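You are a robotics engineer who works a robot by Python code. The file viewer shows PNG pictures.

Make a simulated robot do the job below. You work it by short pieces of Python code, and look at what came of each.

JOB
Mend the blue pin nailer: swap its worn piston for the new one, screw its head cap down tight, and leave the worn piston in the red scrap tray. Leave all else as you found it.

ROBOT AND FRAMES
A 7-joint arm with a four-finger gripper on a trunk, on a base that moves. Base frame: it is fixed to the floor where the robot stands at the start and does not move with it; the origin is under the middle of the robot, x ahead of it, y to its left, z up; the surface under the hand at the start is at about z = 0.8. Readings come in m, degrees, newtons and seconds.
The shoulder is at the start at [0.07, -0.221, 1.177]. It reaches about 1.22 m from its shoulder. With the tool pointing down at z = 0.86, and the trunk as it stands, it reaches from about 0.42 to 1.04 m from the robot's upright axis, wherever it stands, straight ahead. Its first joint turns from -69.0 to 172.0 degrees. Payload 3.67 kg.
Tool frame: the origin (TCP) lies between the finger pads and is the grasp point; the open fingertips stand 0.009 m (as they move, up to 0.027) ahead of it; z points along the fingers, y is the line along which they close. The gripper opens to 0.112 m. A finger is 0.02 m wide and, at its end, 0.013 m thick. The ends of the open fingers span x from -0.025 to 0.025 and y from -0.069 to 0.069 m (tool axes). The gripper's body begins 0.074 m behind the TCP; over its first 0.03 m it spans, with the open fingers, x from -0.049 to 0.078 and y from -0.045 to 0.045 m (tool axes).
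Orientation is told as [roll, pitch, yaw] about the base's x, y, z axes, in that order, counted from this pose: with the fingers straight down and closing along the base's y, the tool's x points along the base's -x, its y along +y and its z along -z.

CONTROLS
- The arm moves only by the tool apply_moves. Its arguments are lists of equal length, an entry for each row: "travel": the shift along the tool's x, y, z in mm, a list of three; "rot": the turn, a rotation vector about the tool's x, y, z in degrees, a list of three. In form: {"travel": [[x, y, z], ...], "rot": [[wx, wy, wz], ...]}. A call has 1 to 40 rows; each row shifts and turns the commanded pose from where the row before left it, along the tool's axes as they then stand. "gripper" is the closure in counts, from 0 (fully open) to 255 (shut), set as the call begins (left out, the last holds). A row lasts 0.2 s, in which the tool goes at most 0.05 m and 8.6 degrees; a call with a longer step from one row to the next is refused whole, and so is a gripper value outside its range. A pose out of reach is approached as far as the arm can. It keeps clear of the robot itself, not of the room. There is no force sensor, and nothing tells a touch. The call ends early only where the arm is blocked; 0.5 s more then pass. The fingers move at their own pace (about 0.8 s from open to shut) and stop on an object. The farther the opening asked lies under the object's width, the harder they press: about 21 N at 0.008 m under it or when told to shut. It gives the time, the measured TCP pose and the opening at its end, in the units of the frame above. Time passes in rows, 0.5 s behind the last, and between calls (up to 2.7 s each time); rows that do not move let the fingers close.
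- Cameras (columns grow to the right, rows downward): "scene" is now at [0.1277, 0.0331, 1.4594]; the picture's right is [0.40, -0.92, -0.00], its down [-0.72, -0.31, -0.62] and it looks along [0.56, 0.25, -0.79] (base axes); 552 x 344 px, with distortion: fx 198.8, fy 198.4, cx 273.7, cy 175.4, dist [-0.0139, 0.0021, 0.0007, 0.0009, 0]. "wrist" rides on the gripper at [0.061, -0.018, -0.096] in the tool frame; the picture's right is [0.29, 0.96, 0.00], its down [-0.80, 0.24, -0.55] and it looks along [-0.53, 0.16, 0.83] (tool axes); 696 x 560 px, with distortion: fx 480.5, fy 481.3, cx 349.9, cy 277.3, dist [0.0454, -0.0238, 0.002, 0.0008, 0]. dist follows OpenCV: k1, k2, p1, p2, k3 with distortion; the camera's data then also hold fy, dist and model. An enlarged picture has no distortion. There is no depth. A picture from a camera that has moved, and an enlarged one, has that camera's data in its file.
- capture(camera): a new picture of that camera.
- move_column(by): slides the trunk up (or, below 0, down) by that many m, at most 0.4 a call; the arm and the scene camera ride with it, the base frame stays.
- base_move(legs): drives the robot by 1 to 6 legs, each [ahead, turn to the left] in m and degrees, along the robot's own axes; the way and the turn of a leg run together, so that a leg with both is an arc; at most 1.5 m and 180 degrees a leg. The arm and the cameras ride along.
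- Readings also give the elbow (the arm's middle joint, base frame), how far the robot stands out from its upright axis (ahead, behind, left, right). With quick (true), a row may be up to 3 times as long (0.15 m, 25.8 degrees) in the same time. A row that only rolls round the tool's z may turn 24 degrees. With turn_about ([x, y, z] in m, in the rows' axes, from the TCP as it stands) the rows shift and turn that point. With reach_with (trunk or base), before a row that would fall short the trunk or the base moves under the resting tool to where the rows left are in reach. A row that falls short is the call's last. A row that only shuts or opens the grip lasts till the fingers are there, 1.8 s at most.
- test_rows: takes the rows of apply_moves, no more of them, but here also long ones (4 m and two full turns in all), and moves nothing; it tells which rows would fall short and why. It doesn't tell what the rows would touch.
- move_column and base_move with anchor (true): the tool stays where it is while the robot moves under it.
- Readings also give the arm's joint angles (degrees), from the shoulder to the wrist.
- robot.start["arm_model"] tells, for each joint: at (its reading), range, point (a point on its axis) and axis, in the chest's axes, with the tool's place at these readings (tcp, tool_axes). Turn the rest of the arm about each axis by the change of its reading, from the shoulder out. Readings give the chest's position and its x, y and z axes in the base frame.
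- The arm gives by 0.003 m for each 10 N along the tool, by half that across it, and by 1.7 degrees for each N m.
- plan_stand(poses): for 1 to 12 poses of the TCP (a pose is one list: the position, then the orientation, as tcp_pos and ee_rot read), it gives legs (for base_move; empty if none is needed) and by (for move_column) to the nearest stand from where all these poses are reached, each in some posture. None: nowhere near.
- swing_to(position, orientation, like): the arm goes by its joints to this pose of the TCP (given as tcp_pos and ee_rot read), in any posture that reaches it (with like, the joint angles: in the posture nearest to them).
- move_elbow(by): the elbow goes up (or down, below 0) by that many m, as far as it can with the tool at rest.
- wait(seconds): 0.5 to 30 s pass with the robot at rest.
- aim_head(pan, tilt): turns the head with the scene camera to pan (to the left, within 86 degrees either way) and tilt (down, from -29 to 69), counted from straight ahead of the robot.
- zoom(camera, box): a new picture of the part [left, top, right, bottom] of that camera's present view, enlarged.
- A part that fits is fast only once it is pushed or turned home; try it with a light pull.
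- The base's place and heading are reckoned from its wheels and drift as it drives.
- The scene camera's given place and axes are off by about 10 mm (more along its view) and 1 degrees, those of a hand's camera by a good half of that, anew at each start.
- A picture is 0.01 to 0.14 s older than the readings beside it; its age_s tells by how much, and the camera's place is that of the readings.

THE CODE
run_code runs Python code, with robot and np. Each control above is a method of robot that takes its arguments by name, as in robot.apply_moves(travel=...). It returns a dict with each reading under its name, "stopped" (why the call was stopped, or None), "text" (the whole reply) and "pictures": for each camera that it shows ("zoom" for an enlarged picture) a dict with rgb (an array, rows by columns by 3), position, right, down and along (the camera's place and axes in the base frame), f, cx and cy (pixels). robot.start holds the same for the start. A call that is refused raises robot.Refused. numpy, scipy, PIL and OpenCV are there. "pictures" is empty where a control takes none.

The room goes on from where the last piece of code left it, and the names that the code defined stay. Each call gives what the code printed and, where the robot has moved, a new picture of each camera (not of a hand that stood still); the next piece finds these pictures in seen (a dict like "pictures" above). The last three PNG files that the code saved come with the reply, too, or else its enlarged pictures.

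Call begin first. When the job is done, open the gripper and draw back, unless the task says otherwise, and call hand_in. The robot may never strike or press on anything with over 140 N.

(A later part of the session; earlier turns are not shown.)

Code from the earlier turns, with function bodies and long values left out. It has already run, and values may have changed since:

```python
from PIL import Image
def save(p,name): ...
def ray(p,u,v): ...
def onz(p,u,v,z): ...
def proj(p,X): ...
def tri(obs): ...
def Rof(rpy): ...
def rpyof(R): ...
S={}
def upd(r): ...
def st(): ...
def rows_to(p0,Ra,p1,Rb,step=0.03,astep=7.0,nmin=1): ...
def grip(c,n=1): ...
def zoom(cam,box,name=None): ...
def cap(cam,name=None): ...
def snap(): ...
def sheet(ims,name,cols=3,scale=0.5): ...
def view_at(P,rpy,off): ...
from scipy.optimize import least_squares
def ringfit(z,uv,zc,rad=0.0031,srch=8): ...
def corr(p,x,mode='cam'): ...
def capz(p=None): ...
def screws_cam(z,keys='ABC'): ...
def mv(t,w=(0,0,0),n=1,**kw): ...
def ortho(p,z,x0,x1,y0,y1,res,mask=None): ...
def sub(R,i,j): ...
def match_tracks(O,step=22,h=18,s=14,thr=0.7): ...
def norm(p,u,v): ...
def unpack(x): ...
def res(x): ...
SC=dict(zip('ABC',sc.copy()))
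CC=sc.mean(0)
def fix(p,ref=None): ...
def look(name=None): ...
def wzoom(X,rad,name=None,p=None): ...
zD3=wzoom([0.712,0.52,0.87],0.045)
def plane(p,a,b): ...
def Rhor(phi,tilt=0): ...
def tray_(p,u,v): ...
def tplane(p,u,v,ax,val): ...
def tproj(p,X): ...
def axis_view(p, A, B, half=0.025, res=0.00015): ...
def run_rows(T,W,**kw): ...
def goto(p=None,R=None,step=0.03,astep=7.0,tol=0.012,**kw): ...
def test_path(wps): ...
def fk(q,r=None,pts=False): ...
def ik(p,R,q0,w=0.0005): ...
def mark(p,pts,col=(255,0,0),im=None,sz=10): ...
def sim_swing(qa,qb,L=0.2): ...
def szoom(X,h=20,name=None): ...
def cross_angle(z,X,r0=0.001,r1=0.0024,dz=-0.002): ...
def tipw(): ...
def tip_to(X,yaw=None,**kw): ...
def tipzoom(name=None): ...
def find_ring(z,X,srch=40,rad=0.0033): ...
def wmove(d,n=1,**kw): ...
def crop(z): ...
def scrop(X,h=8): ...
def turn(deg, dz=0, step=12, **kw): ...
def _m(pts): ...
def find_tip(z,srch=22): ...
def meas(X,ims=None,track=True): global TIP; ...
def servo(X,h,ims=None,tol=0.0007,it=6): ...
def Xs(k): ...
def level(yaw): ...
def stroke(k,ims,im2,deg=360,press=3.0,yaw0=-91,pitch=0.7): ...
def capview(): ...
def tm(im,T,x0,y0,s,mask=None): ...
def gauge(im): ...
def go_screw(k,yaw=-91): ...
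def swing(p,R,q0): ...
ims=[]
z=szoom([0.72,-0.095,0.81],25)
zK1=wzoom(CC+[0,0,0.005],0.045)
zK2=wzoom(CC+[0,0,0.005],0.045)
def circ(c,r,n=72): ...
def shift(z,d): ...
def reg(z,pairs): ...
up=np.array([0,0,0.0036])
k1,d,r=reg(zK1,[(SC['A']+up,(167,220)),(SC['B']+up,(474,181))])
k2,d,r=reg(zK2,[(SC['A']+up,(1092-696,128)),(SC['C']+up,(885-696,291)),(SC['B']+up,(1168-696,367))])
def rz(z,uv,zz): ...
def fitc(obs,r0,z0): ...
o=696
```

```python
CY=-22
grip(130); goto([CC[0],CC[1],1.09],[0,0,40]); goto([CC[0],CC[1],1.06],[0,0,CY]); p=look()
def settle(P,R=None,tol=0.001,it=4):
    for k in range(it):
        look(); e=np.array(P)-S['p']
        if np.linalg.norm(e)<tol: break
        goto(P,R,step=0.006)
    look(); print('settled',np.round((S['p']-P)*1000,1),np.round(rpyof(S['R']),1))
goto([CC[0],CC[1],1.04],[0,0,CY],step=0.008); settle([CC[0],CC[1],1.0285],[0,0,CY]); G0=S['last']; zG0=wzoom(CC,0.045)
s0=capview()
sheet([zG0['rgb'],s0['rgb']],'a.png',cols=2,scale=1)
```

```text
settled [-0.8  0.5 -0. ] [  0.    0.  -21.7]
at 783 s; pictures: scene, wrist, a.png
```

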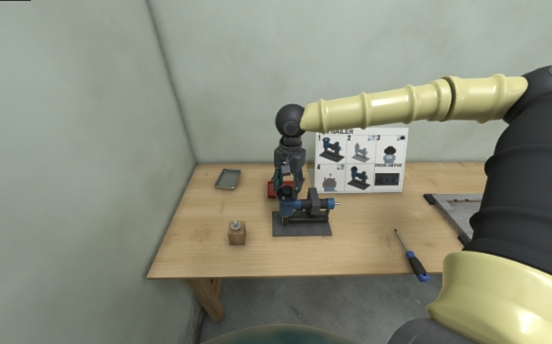

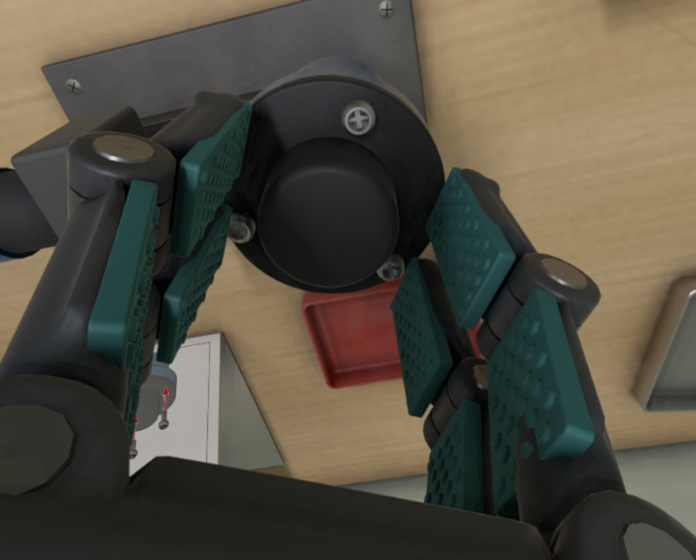

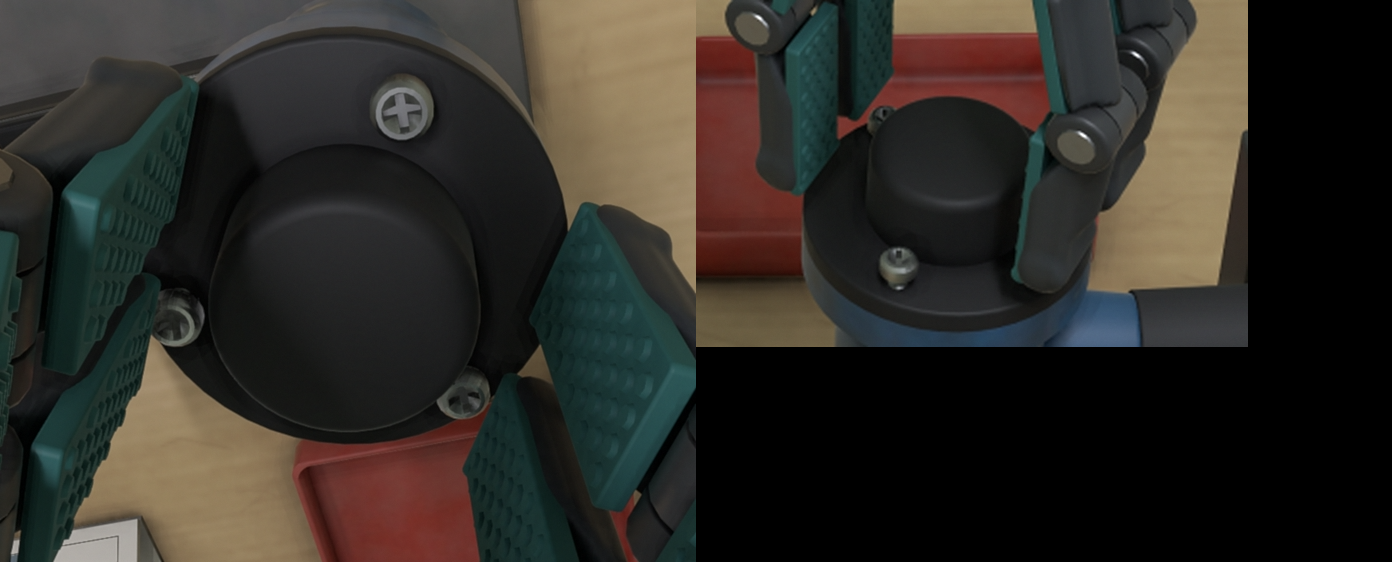

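```python
g,d,r=reg(zG0,[(SC['B']+up,(403,113)),(SC['A']+up,(177,325)),(SC['C']+up,(461,399))]); print(d,r, g['R'].T@(CC-g['tcp']))
grip(155,2); grip(188,3); p=look(); st(); G1=p; zG1=wzoom(CC,0.045)
wmove([0,0,0.007],n=5); p=look(); st(); zG2=wzoom(CC,0.045); s1=capview()
sheet([zG1['rgb'],zG2['rgb'],s1['rgb']],'a.png',cols=2,scale=0.8)
```

```text
[-0.0003  0.0001  0.0013] [ 0.272   1.2562 -1.5445 -2.2593  1.3137  0.9483] [-0.0013 -0.0002  0.0339]
t 784.8 p [0.7841 0.3487 1.0275] rpy [0.0, 0.0, -21.7] w 0.0398 q [128.5  54.8  56.3 127.  -73.2 -77.  110.1] stop None
t 786.6 p [0.7842 0.348  1.0369] rpy [0.1, 0.0, -21.7] w 0.0398 q [128.7  55.1  57.1 126.9 -72.7 -77.8 109.9] stop None
at 787 s; pictures: scene, wrist, a.png
```

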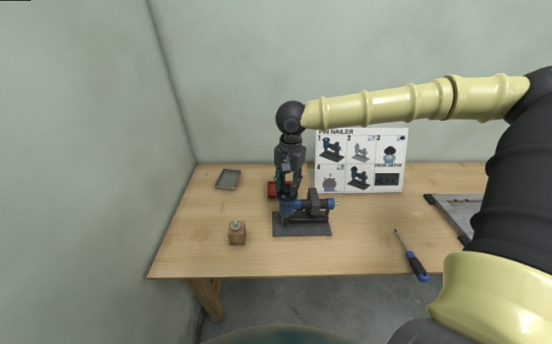

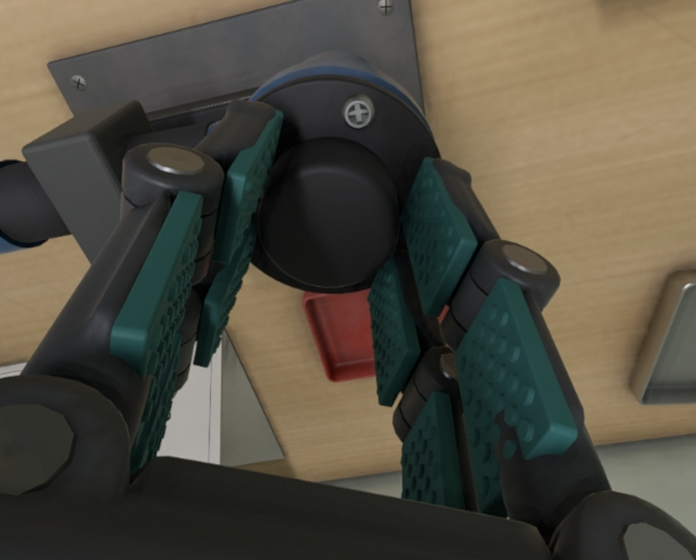

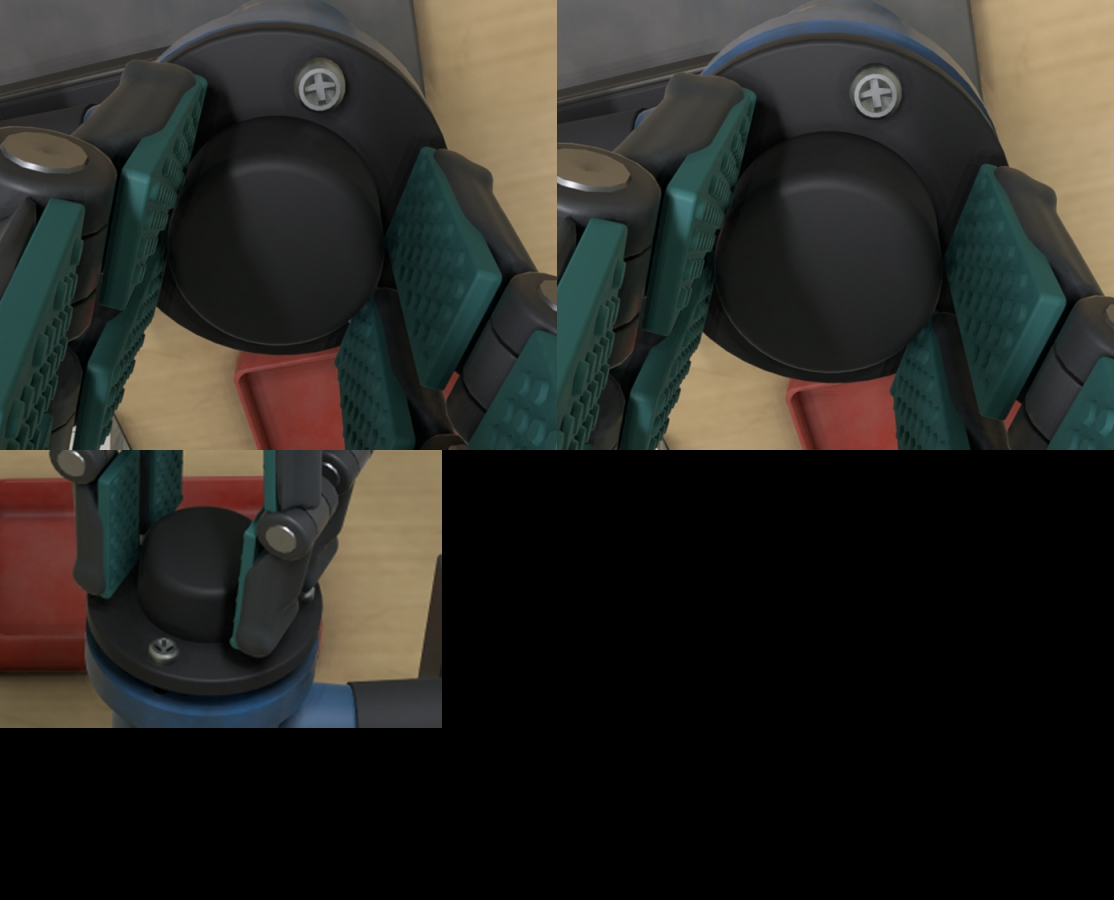

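```python
wmove([0,0,0.02],n=6); look(); s1=capview(); wmove([0,0,0.03],n=5); look()
goto([0.76,0.42,1.12],step=0.015); goto([0.76,0.42,1.33],step=0.02); p=look(); st()
s2=szoom(S['p']+[0,0,-0.035],16); s3=capview()
sheet([s1['rgb'],s2['rgb'],s3['rgb']],'a.png',cols=2,scale=1)
```

```text
t 795.5 p [0.761  0.4184 1.3315] rpy [0.0, 0.0, -21.7] w 0.0392 q [142.7  42.9  70.3 107.9 -49.1 -96.3 106.9] stop None
at 796 s; pictures: scene, wrist, a.png
```

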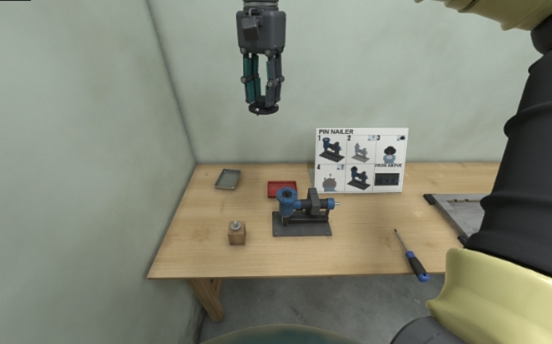

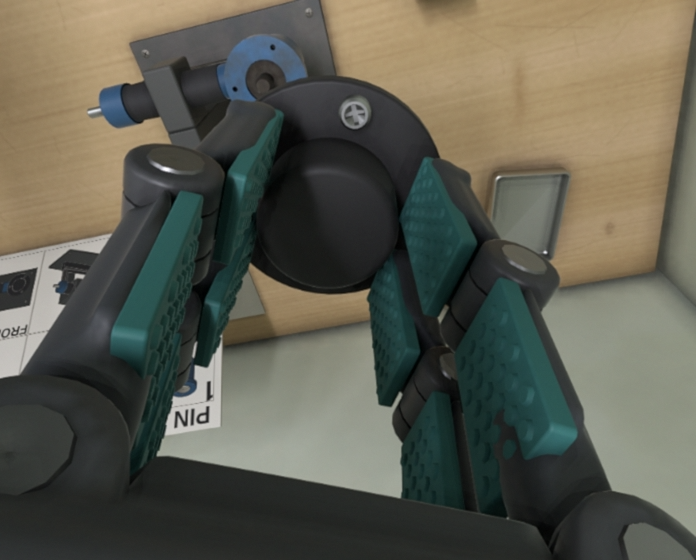

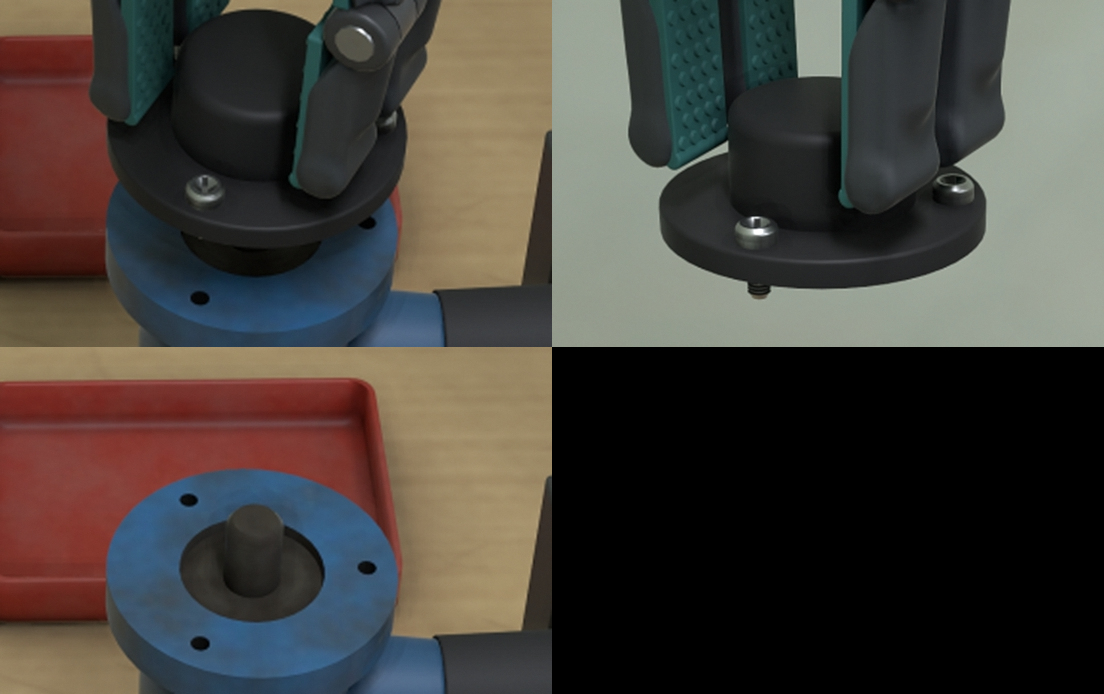

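```python
PARK=np.array([0.865,0.54])
goto([0.80,0.48,1.15],step=0.02); goto([*PARK,1.0],[0,0,CY],step=0.02); goto([*PARK,0.87],[0,0,CY],step=0.015); look(); st()
goto([*PARK,0.852],[0,0,CY],step=0.004); look(); ims=[wzoom(S['p']+[0,0,-0.033],0.045)['rgb']]; st()
wmove([0,0,0.8425-S['p'][2]],n=8); look(); ims.append(wzoom(S['p']+[0,0,-0.033],0.045)['rgb']); st()
ims.append(szoom(S['p']+[0,0,-0.03],12)['rgb'])
sheet(ims,'a.png',cols=2,scale=0.8)
```

```text
t 803.2 p [0.8653 0.5411 0.8723] rpy [0.0, 0.0, -22.1] w 0.0392 q [110.   30.3  55.4 103.6 -77.3 -63.4 111.5] stop None
t 805.2 p [0.8663 0.5396 0.8502] rpy [0.0, 0.0, -22.1] w 0.0392 q [108.6  30.1  54.8 103.3 -78.7 -62.2 111.9] stop None
t 807.4 p [0.8648 0.5398 0.8445] rpy [0.0, 0.0, -22.1] w 0.0392 q [108.4  29.8  54.4 103.1 -78.9 -61.8 112.1] stop None
at 807 s; pictures: scene, wrist, a.png
```

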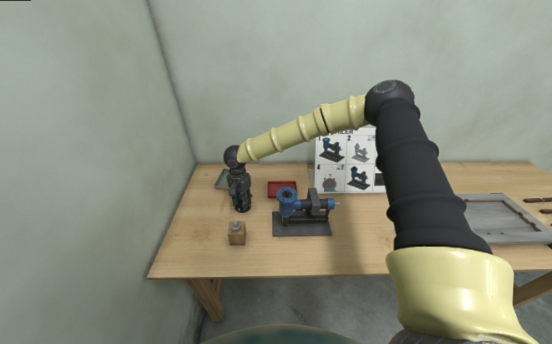

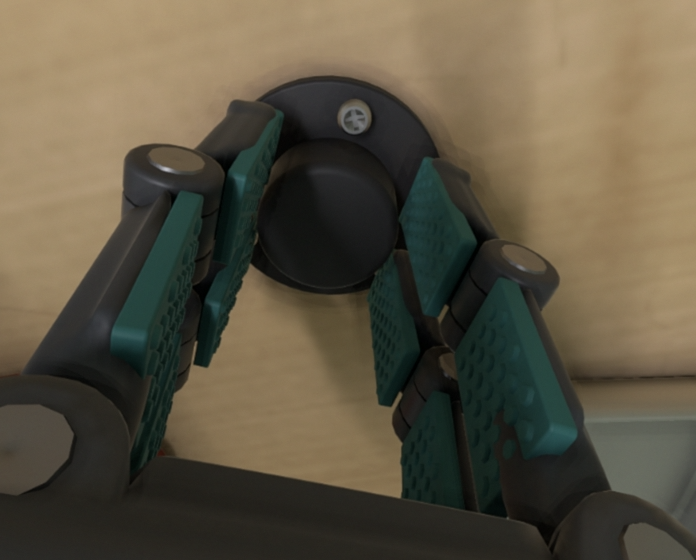

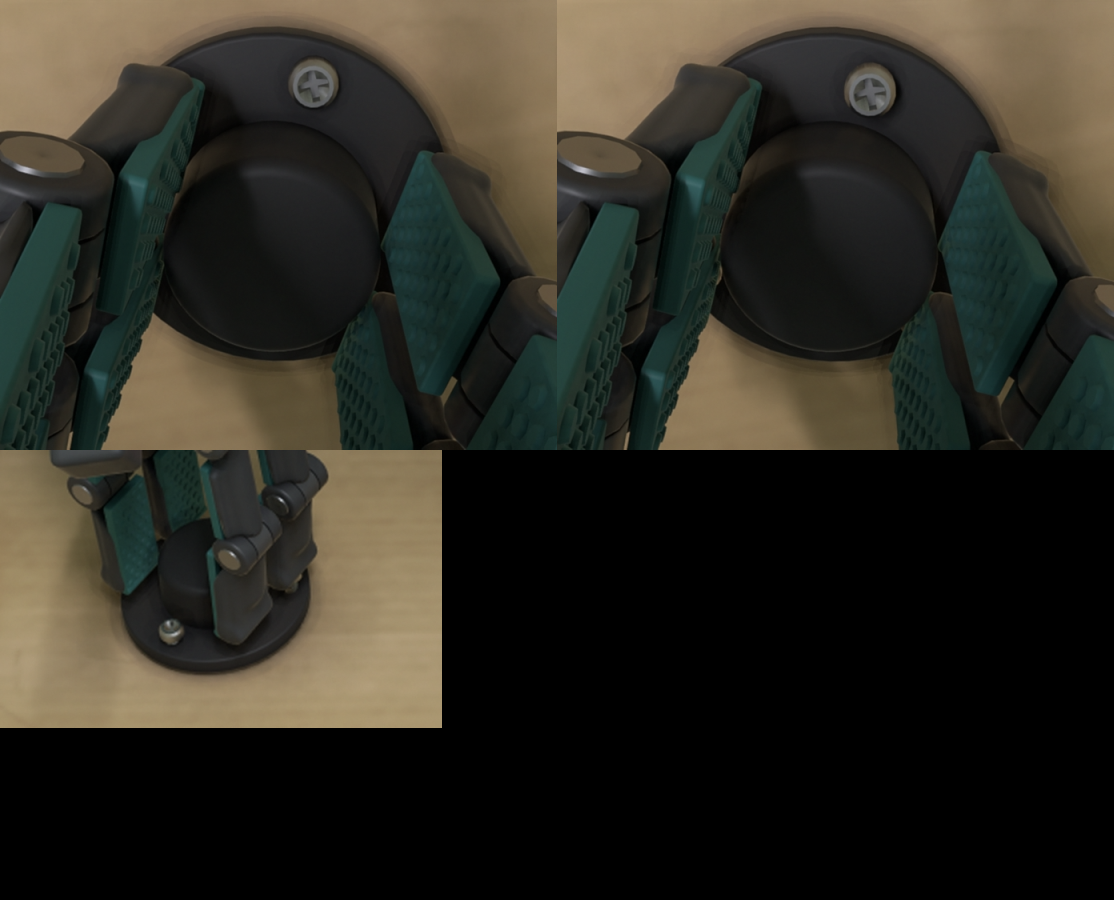

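```python
wmove([0,0,-0.002],n=3); look(); st(); PARKTCP=S['p'].copy()
grip(150,3); look(); ims=[wzoom(S['p']+[0,0,-0.033],0.045)['rgb']]
grip(130); wmove([0,0,0.06],n=6); look(); ims.append(wzoom([*PARK,0.81],0.045)['rgb'])
ims.append(szoom([*PARK,0.81],10)['rgb'])
sheet(ims,'a.png',cols=2,scale=0.7)
```

```text
t 808.7 p [0.8648 0.5398 0.8445] rpy [0.0, 0.0, -22.1] w 0.0392 q [108.4  29.8  54.4 103.1 -78.8 -61.7 112. ] stop None
at 813 s; pictures: scene, wrist, a.png
```

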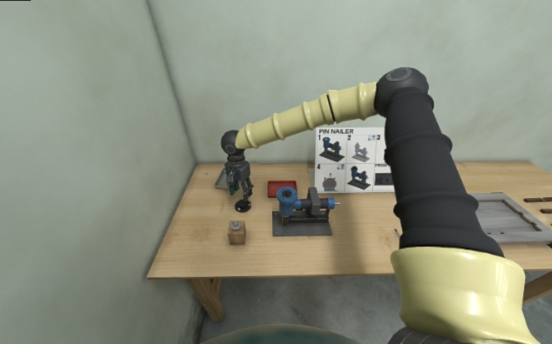

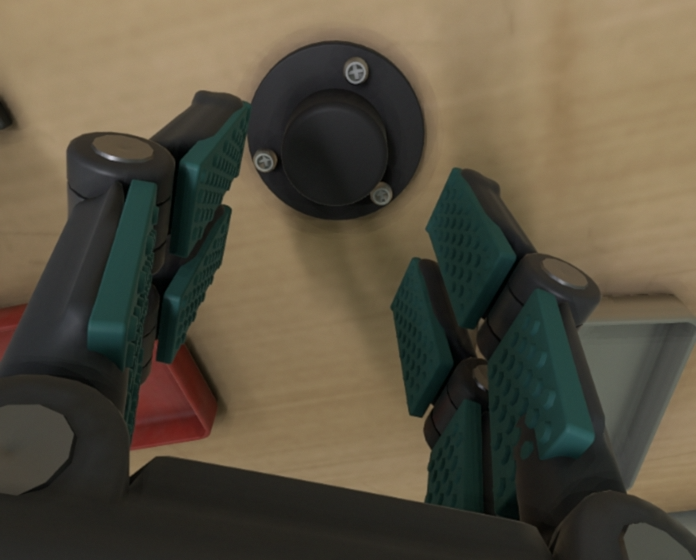

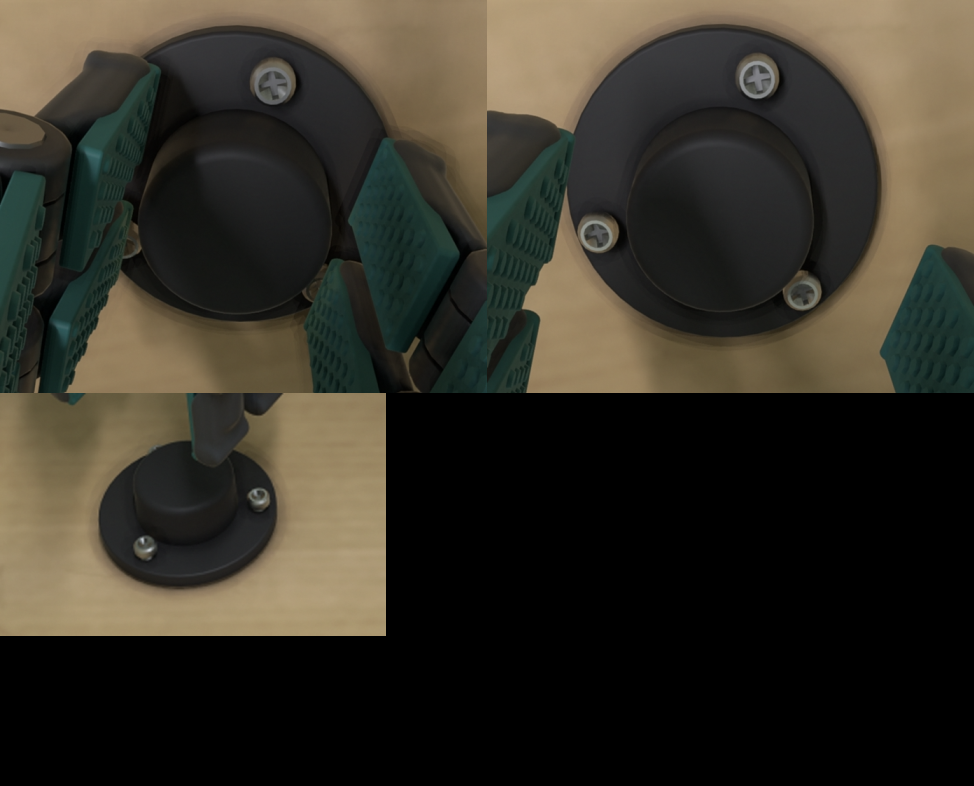

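```python
goto([0.84,0.50,1.10],[0,0,CY]); grip(100)
view_at(CC,[0,0,CY],[-0.03,0,0.09]); H1=look(); zH1=wzoom(CC+[0,0,-0.008],0.045)
view_at(CC,[0,-10,70],[-0.02,0,0.09]); H2=look(); zH2=wzoom(CC+[0,0,-0.008],0.045); st()
sheet([zH1['rgb'],zH2['rgb']],'a.png',cols=2,scale=1)
```

```text
t 821.6 p [0.7733 0.3163 1.0806] rpy [-0.3, -9.8, 69.7] w 0.0674 q [127.8  66.   66.1 131.7 -74.8 -79.5  17.4] stop None
at 822 s; pictures: scene, wrist, a.png
```

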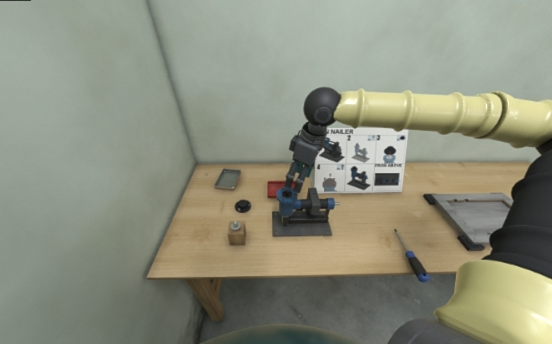

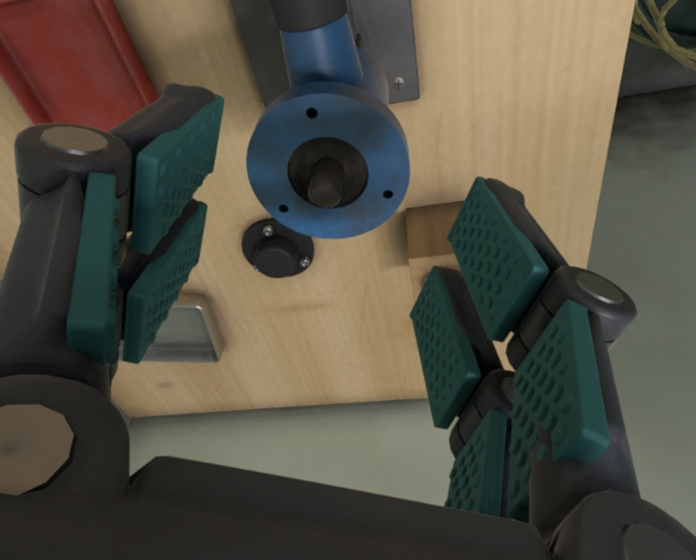

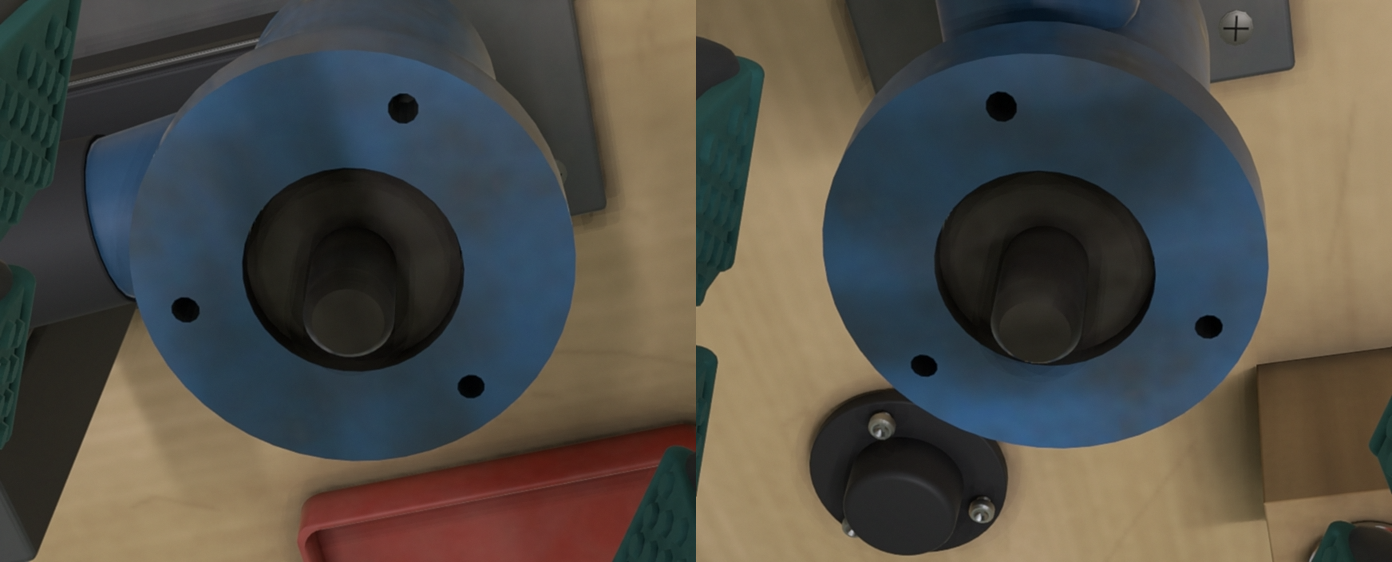

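```python
hz=0.9855
HOLE={k:np.r_[SC[k][:2],hz] for k in 'ABC'}
h1,d,r=reg(zH1,[(HOLE['B'],(403,108)),(HOLE['A'],(185,309)),(HOLE['C'],(470,386))]); print(d,r)
h2,d,r=reg(zH2,[(HOLE['B'],(1208-o,327)),(HOLE['A'],(1001-o,106)),(HOLE['C'],(924-o,365))]); print(d,r)
print(tri([(zH1,403,108),(zH2,1208-o,327)]),tri([(zH1,185,309),(zH2,1001-o,106)]))
STEM,e=tri([(h1,348,321),(h2,1036-o,332)]); print('stem',STEM,e)
print('bore r',rz(h1,(243,268),hz),rz(h1,(464,272),hz),rz(h1,(353,168),hz),'outer',rz(h1,(575,255),hz),rz(h1,(360,460),hz))
print('stem dia',np.linalg.norm(onz(h1,304,310,0.998)-onz(h1,395,312,0.998)), 'hole dia',np.linalg.norm(onz(h1,388,108,hz)-onz(h1,418,108,hz)))
print('new stem dia',np.linalg.norm(onz(zD3,977-o,945-562,0.898)-onz(zD3,1075-o,950-562,0.898)),'disc',np.linalg.norm(onz(zD3,925-o,865-562,0.8816)-onz(zD3,1152-o,885-562,0.8816)))
PY=8
grip(175); goto([STEM[0],STEM[1],1.06],[0,0,PY]); goto([STEM[0],STEM[1],1.025],[0,0,PY],step=0.008); settle([STEM[0],STEM[1],1.0145],[0,0,PY]); z=wzoom([CC[0],CC[1],hz],0.04)
sheet([z['rgb'],capview()['rgb']],'a.png',cols=2,scale=1)
```

```text
[-0.0001 -0.0007  0.0002] [-0.0696  0.0643 -0.1951 -0.0147  0.1609 -0.0526]
[-0.0001 -0.0003 -0.    ] [ 0.3141 -0.4462 -0.0635  0.2206 -0.2356  0.1672]
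(array([0.7581, 0.3596, 0.9851]), [2.7176445217979334e-05, 2.717644521806016e-05]) (array([0.7885, 0.3207, 0.9849]), [8.305692088496178e-05, 8.305692088505502e-05])
stem [0.7842 0.3483 1.0024] [7.246438374733755e-05, 7.24643837471817e-05]
bore r 0.017676723564628453 0.017994944065750182 0.017797757238609005 outer 0.035912292156932805 0.03584770744177879
stem dia 0.014017539871305593 hole dia 0.004516344198094614
new stem dia 0.014531059838298986 disc 0.035132638315760176
settled [-1.1 -0.3 -1.1] [0.3 0.2 8.3]
at 831 s; pictures: scene, wrist, a.png
```

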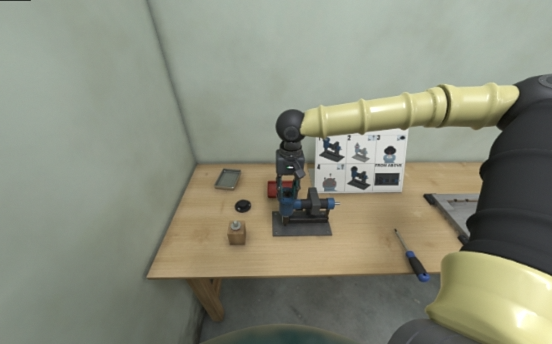

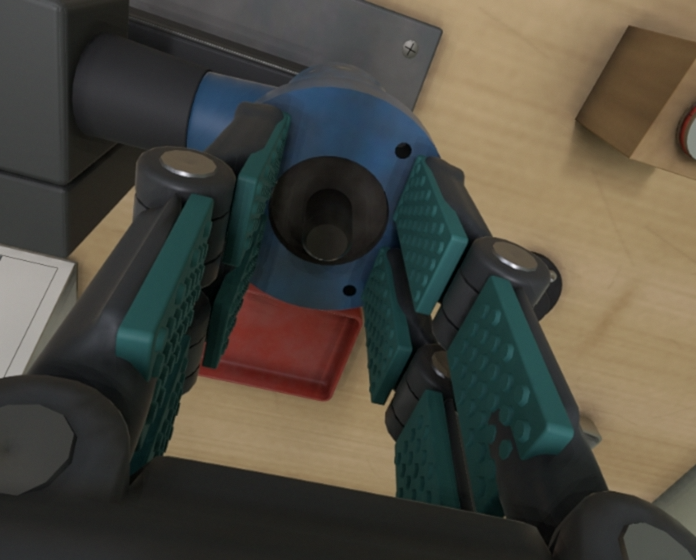

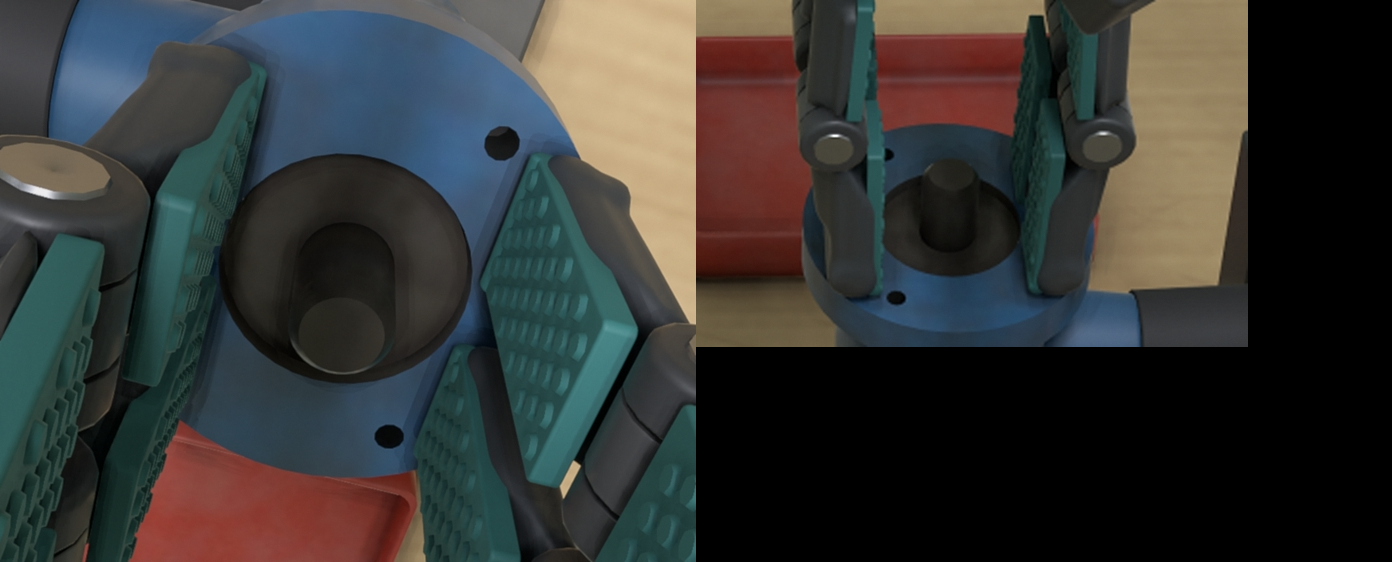

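```python
grip(212,2); grip(250,3); look(); st(); ims=[wzoom([CC[0],CC[1],hz],0.04)['rgb']]; WP0=S['p'].copy()
wmove([0,0,0.015],n=8); look(); st(); ims.append(wzoom([CC[0],CC[1],hz],0.04)['rgb']); ims.append(capview()['rgb'])
sheet(ims,'a.png',cols=2,scale=0.7)
```

```text
t 833.1 p [0.7843 0.3478 1.0125] rpy [-0.1, 0.3, 8.2] w 0.0089 q [125.5  55.5  58.1 127.3 -75.1 -77.5  80.8] stop None
t 835.5 p [0.7836 0.3485 1.0277] rpy [-0.1, 0.3, 8.2] w 0.0089 q [126.8  55.6  58.5 127.1 -73.6 -78.5  80.4] stop None
at 836 s; pictures: scene, wrist, a.png
```

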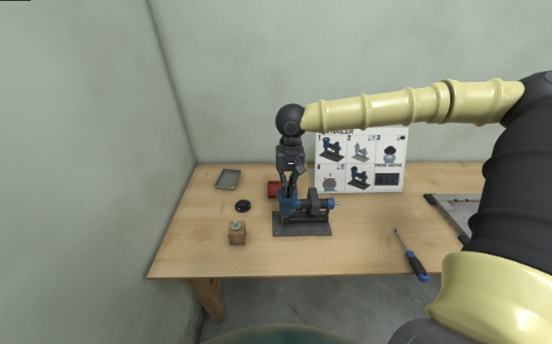

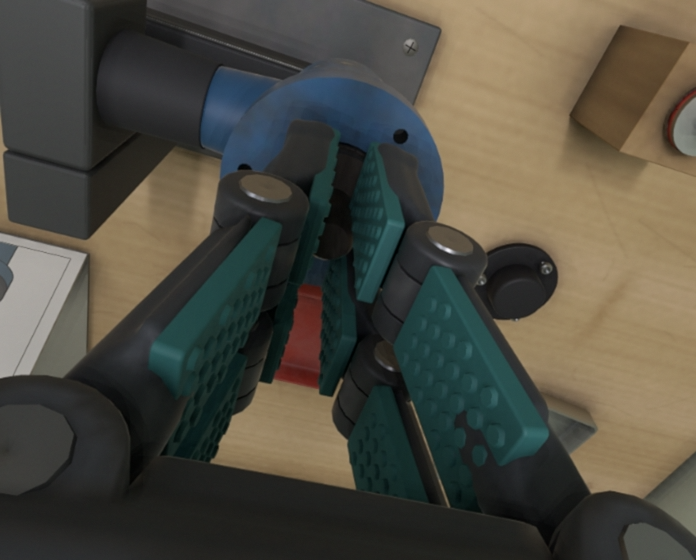

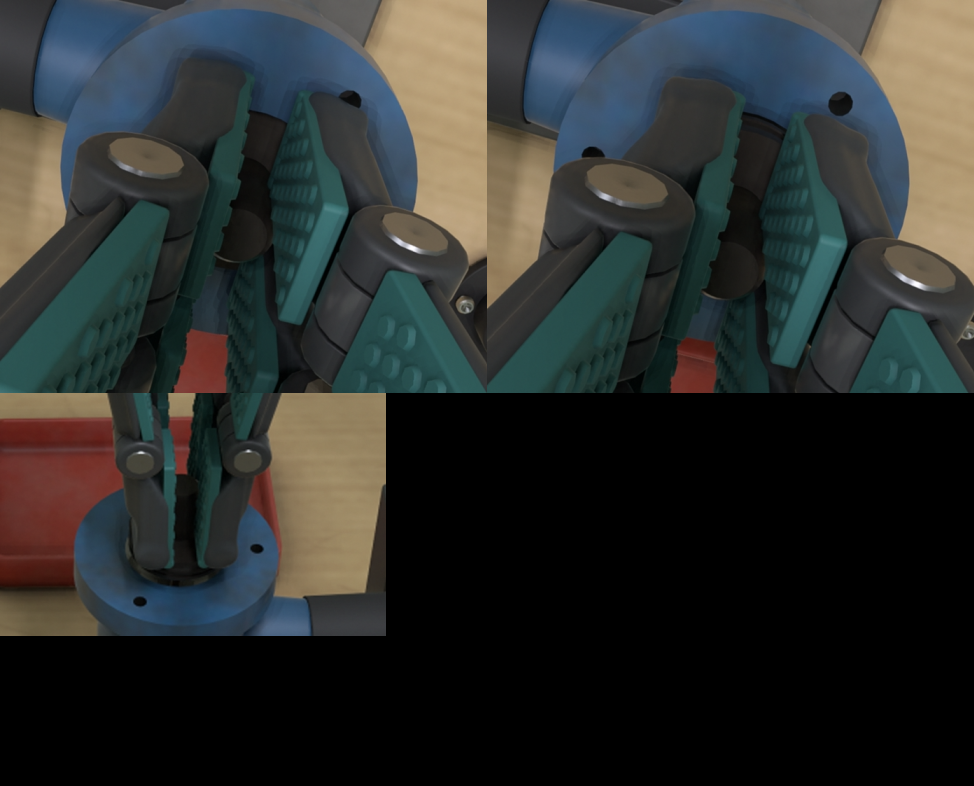

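```python
wmove([0,0,0.04],n=10); look(); a=szoom(CC+[0,0,0.04],22); wmove([0,0,0.06],n=10); look(); st(); b=szoom(CC+[0,0,0.05],25); WB=b
sheet([a['rgb'],b['rgb']],'a.png',cols=2,scale=1)
```

```text
t 841.1 p [0.784  0.3481 1.1293] rpy [-0.1, 0.3, 8.2] w 0.0089 q [133.4  55.   62.9 123.3 -64.7 -85.8  77.8] stop None
at 841 s; pictures: scene, wrist, a.png
```

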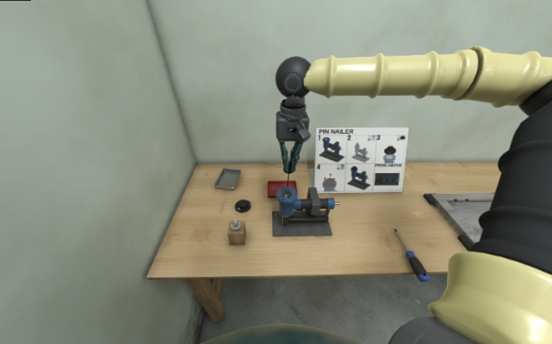

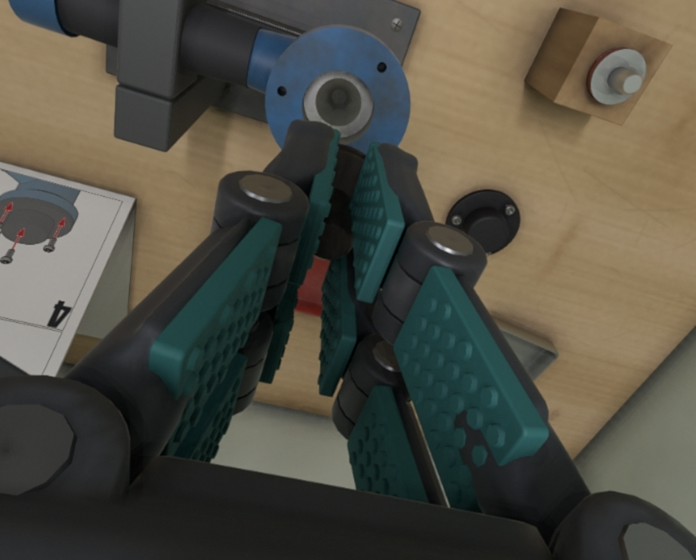

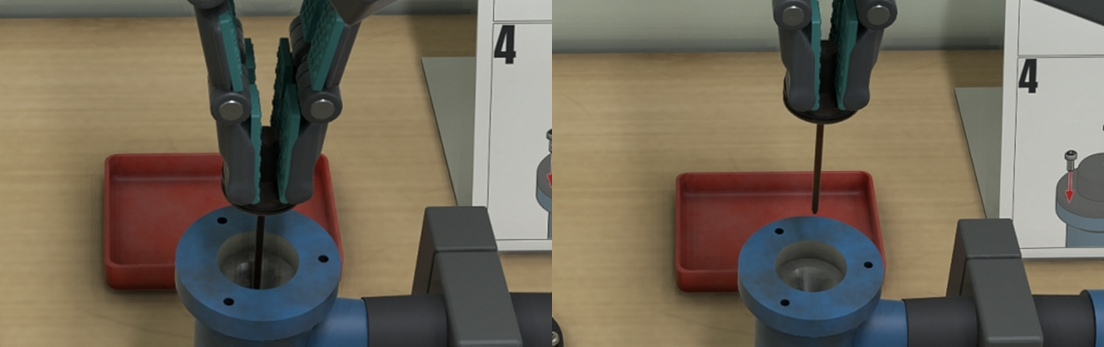

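```python
zb=wzoom([CC[0],CC[1],hz],0.04,'a.png'); ZBORE=zb
goto([0.88,0.42,1.14],[0,0,50]); goto([0.98,0.42,1.05],[0,0,99.5]); p=look(); st()
for tl in (30,35,45):
    print(tl,test_path([([0.975,0.42,0.93],Rhor(-80.5,tl)),([0.975,0.42,0.86],Rhor(-80.5,tl))]))
im,_,_,_=ortho(p,0.82,0.88,1.1,0.26,0.52,0.0005); Image.fromarray(im).save('b.png')
```

```text
t 845.5 p [0.9777 0.4184 1.0483] rpy [-0.3, -0.3, 99.0] w 0.0089 q [113.4  45.8  69.4  97.2 -74.5 -84.6 -26.7] stop None
30 every row is in reach
35 every row is in reach
45 every row is in reach
at 845 s; pictures: scene, wrist, a.png, b.png
```

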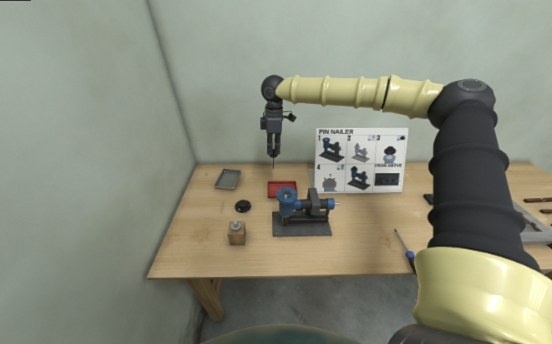

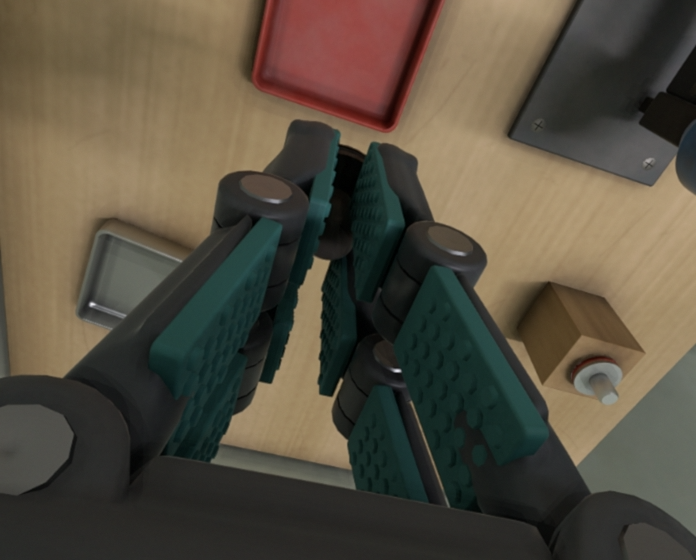

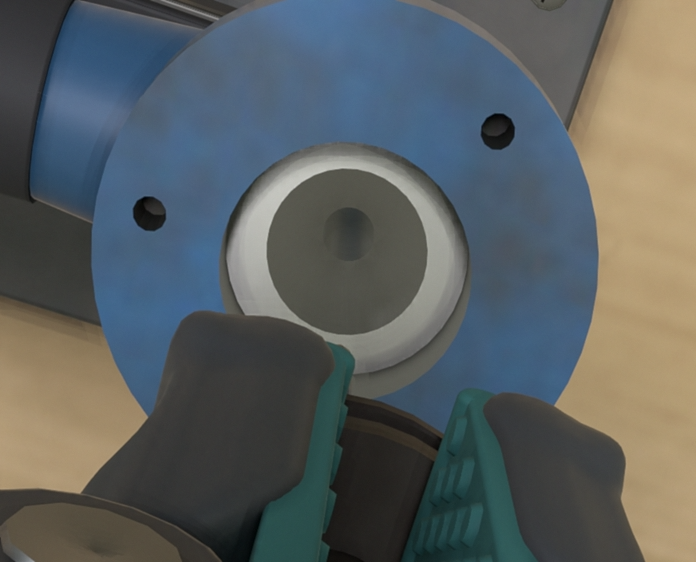

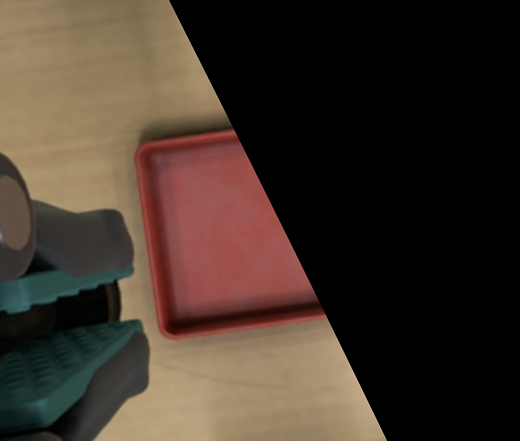

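```python
Rt=Rhor(-81.5,27); tipT=np.array([0.9955,0.334,0.807]); PT=tipT-Rt[:,2]*0.108; print(PT)
goto(PT+[0,0,0.13],Rt,step=0.02,astep=6); p=look(); st(); print(S['r']['elbow'],fk(S['q'],pts=True)[2][5])
goto(PT+[0,0,0.03],Rt,step=0.012); p=look(); st(); print(S['r']['elbow'])
im=mark(p,proj(p,[tipT,[0.989,0.378,0.803]]))
sheet([im,szoom([0.98,0.42,0.85],30)['rgb']],'a.png',cols=2,scale=0.8)
```

```text
[0.9813 0.4292 0.856 ]
t 848.6 p [0.9827 0.4295 0.9869] rpy [-0.3, 63.2, 98.4] w 0.0089 q [ 120.3    4.6   26.8   83.1  -69.3 -102.1  -26.5] stop None
[0.7588, 0.3096, 1.396] [0.9535 0.6251 1.0866]
t 851.3 p [0.9811 0.4276 0.8866] rpy [0.1, 62.8, 98.5] w 0.0089 q [113.6   1.   22.1  80.7 -67.3 -95.1 -23.5] stop None
[0.7702, 0.3486, 1.337]
at 851 s; pictures: scene, wrist, a.png
```

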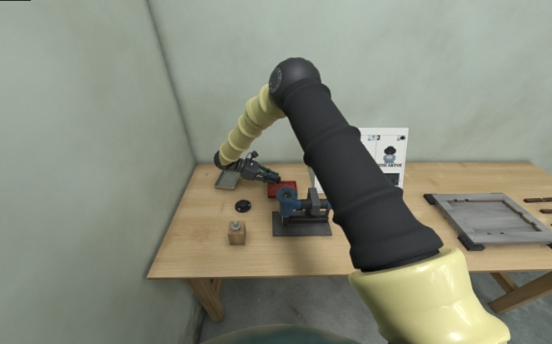

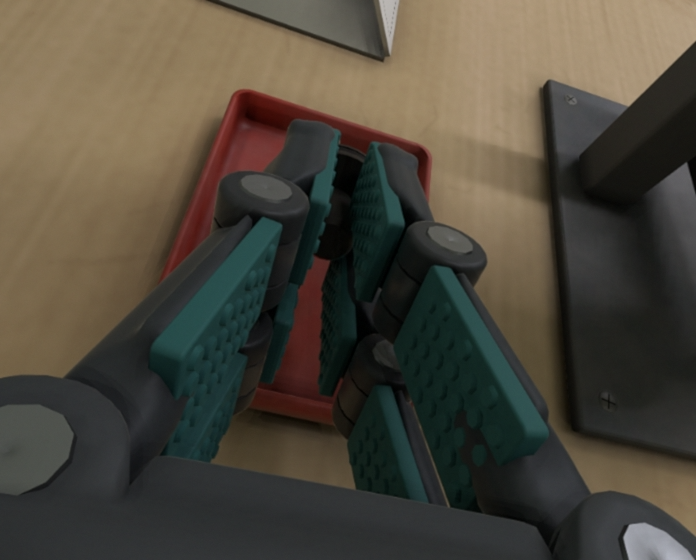

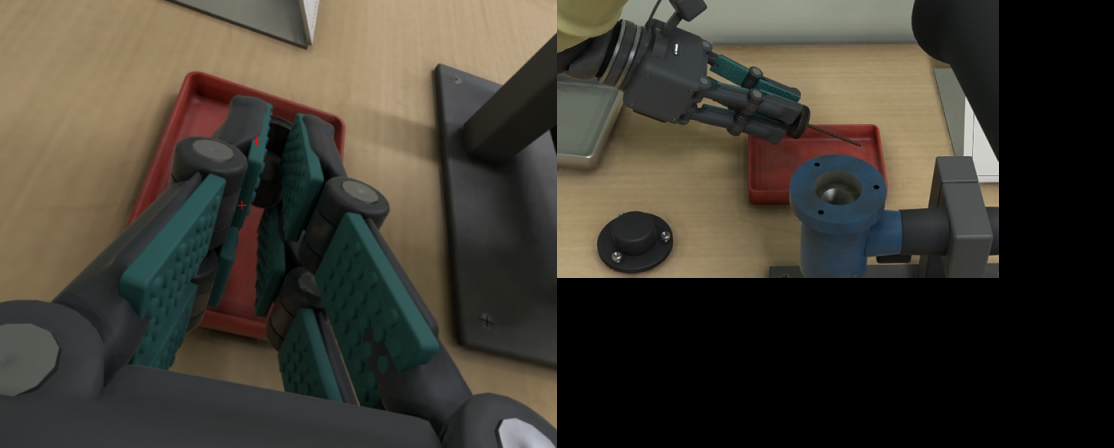

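```python
goto(PT+[0,0,-0.001],Rt,step=0.005); look(); st(); ims=[szoom([0.98,0.40,0.83],18)['rgb']]
grip(212,3); look(); ims.append(szoom([0.98,0.40,0.83],18)['rgb'])
grip(180,2); goto(S['p']+[0,0.0,0.08],step=0.012); p=look(); ims.append(szoom([0.98,0.40,0.83],18)['rgb'])
sheet(ims,'a.png',cols=2,scale=0.8)
```

```text
t 853.5 p [0.9811 0.4274 0.8548] rpy [0.0, 63.1, 98.8] w 0.0089 q [110.7   0.5  21.8  79.1 -68.1 -94.5 -22.7] stop None
at 858 s; pictures: scene, wrist, a.png
```

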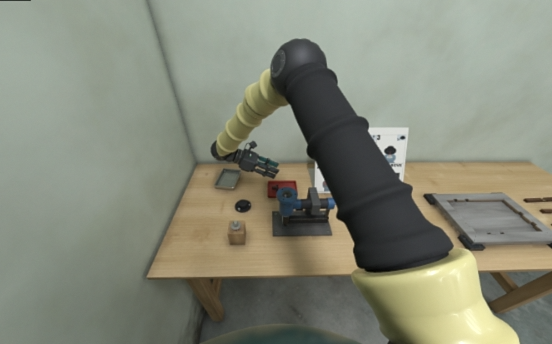

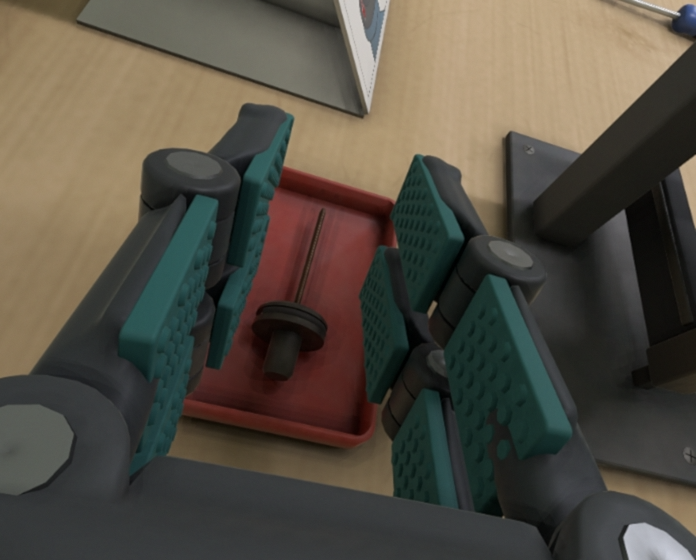

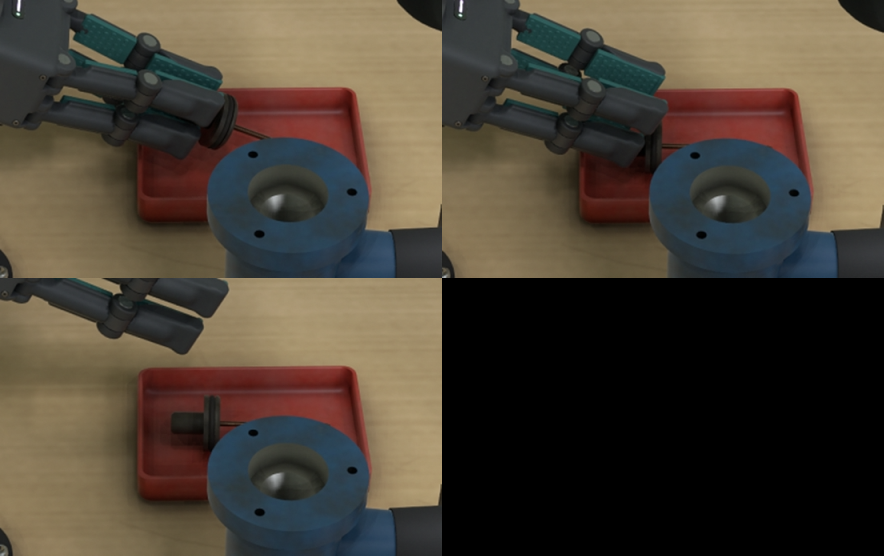

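```python
goto([0.96,0.46,1.06],Rt); goto([0.88,0.50,1.08],[0,0,90]); NP=np.array([0.7098,0.5195,0.9017])
goto([NP[0],NP[1],1.04],[0,0,PY]); goto([NP[0],NP[1],0.945],[0,0,PY],step=0.015); p=look(); st(); zN=wzoom(NP-[0,0,0.015],0.04)
im=mark(zN,proj(zN,[NP,NP-[0,0,0.02]])); Image.fromarray(im).save('a.png')
```

```text
t 867.8 p [0.7088 0.519  0.9417] rpy [0.1, 0.1, 8.5] w 0.033 q [147.1  -2.6  22.  123.5 -22.  -26.3  55.9] stop None
at 868 s; pictures: scene, wrist, a.png
```

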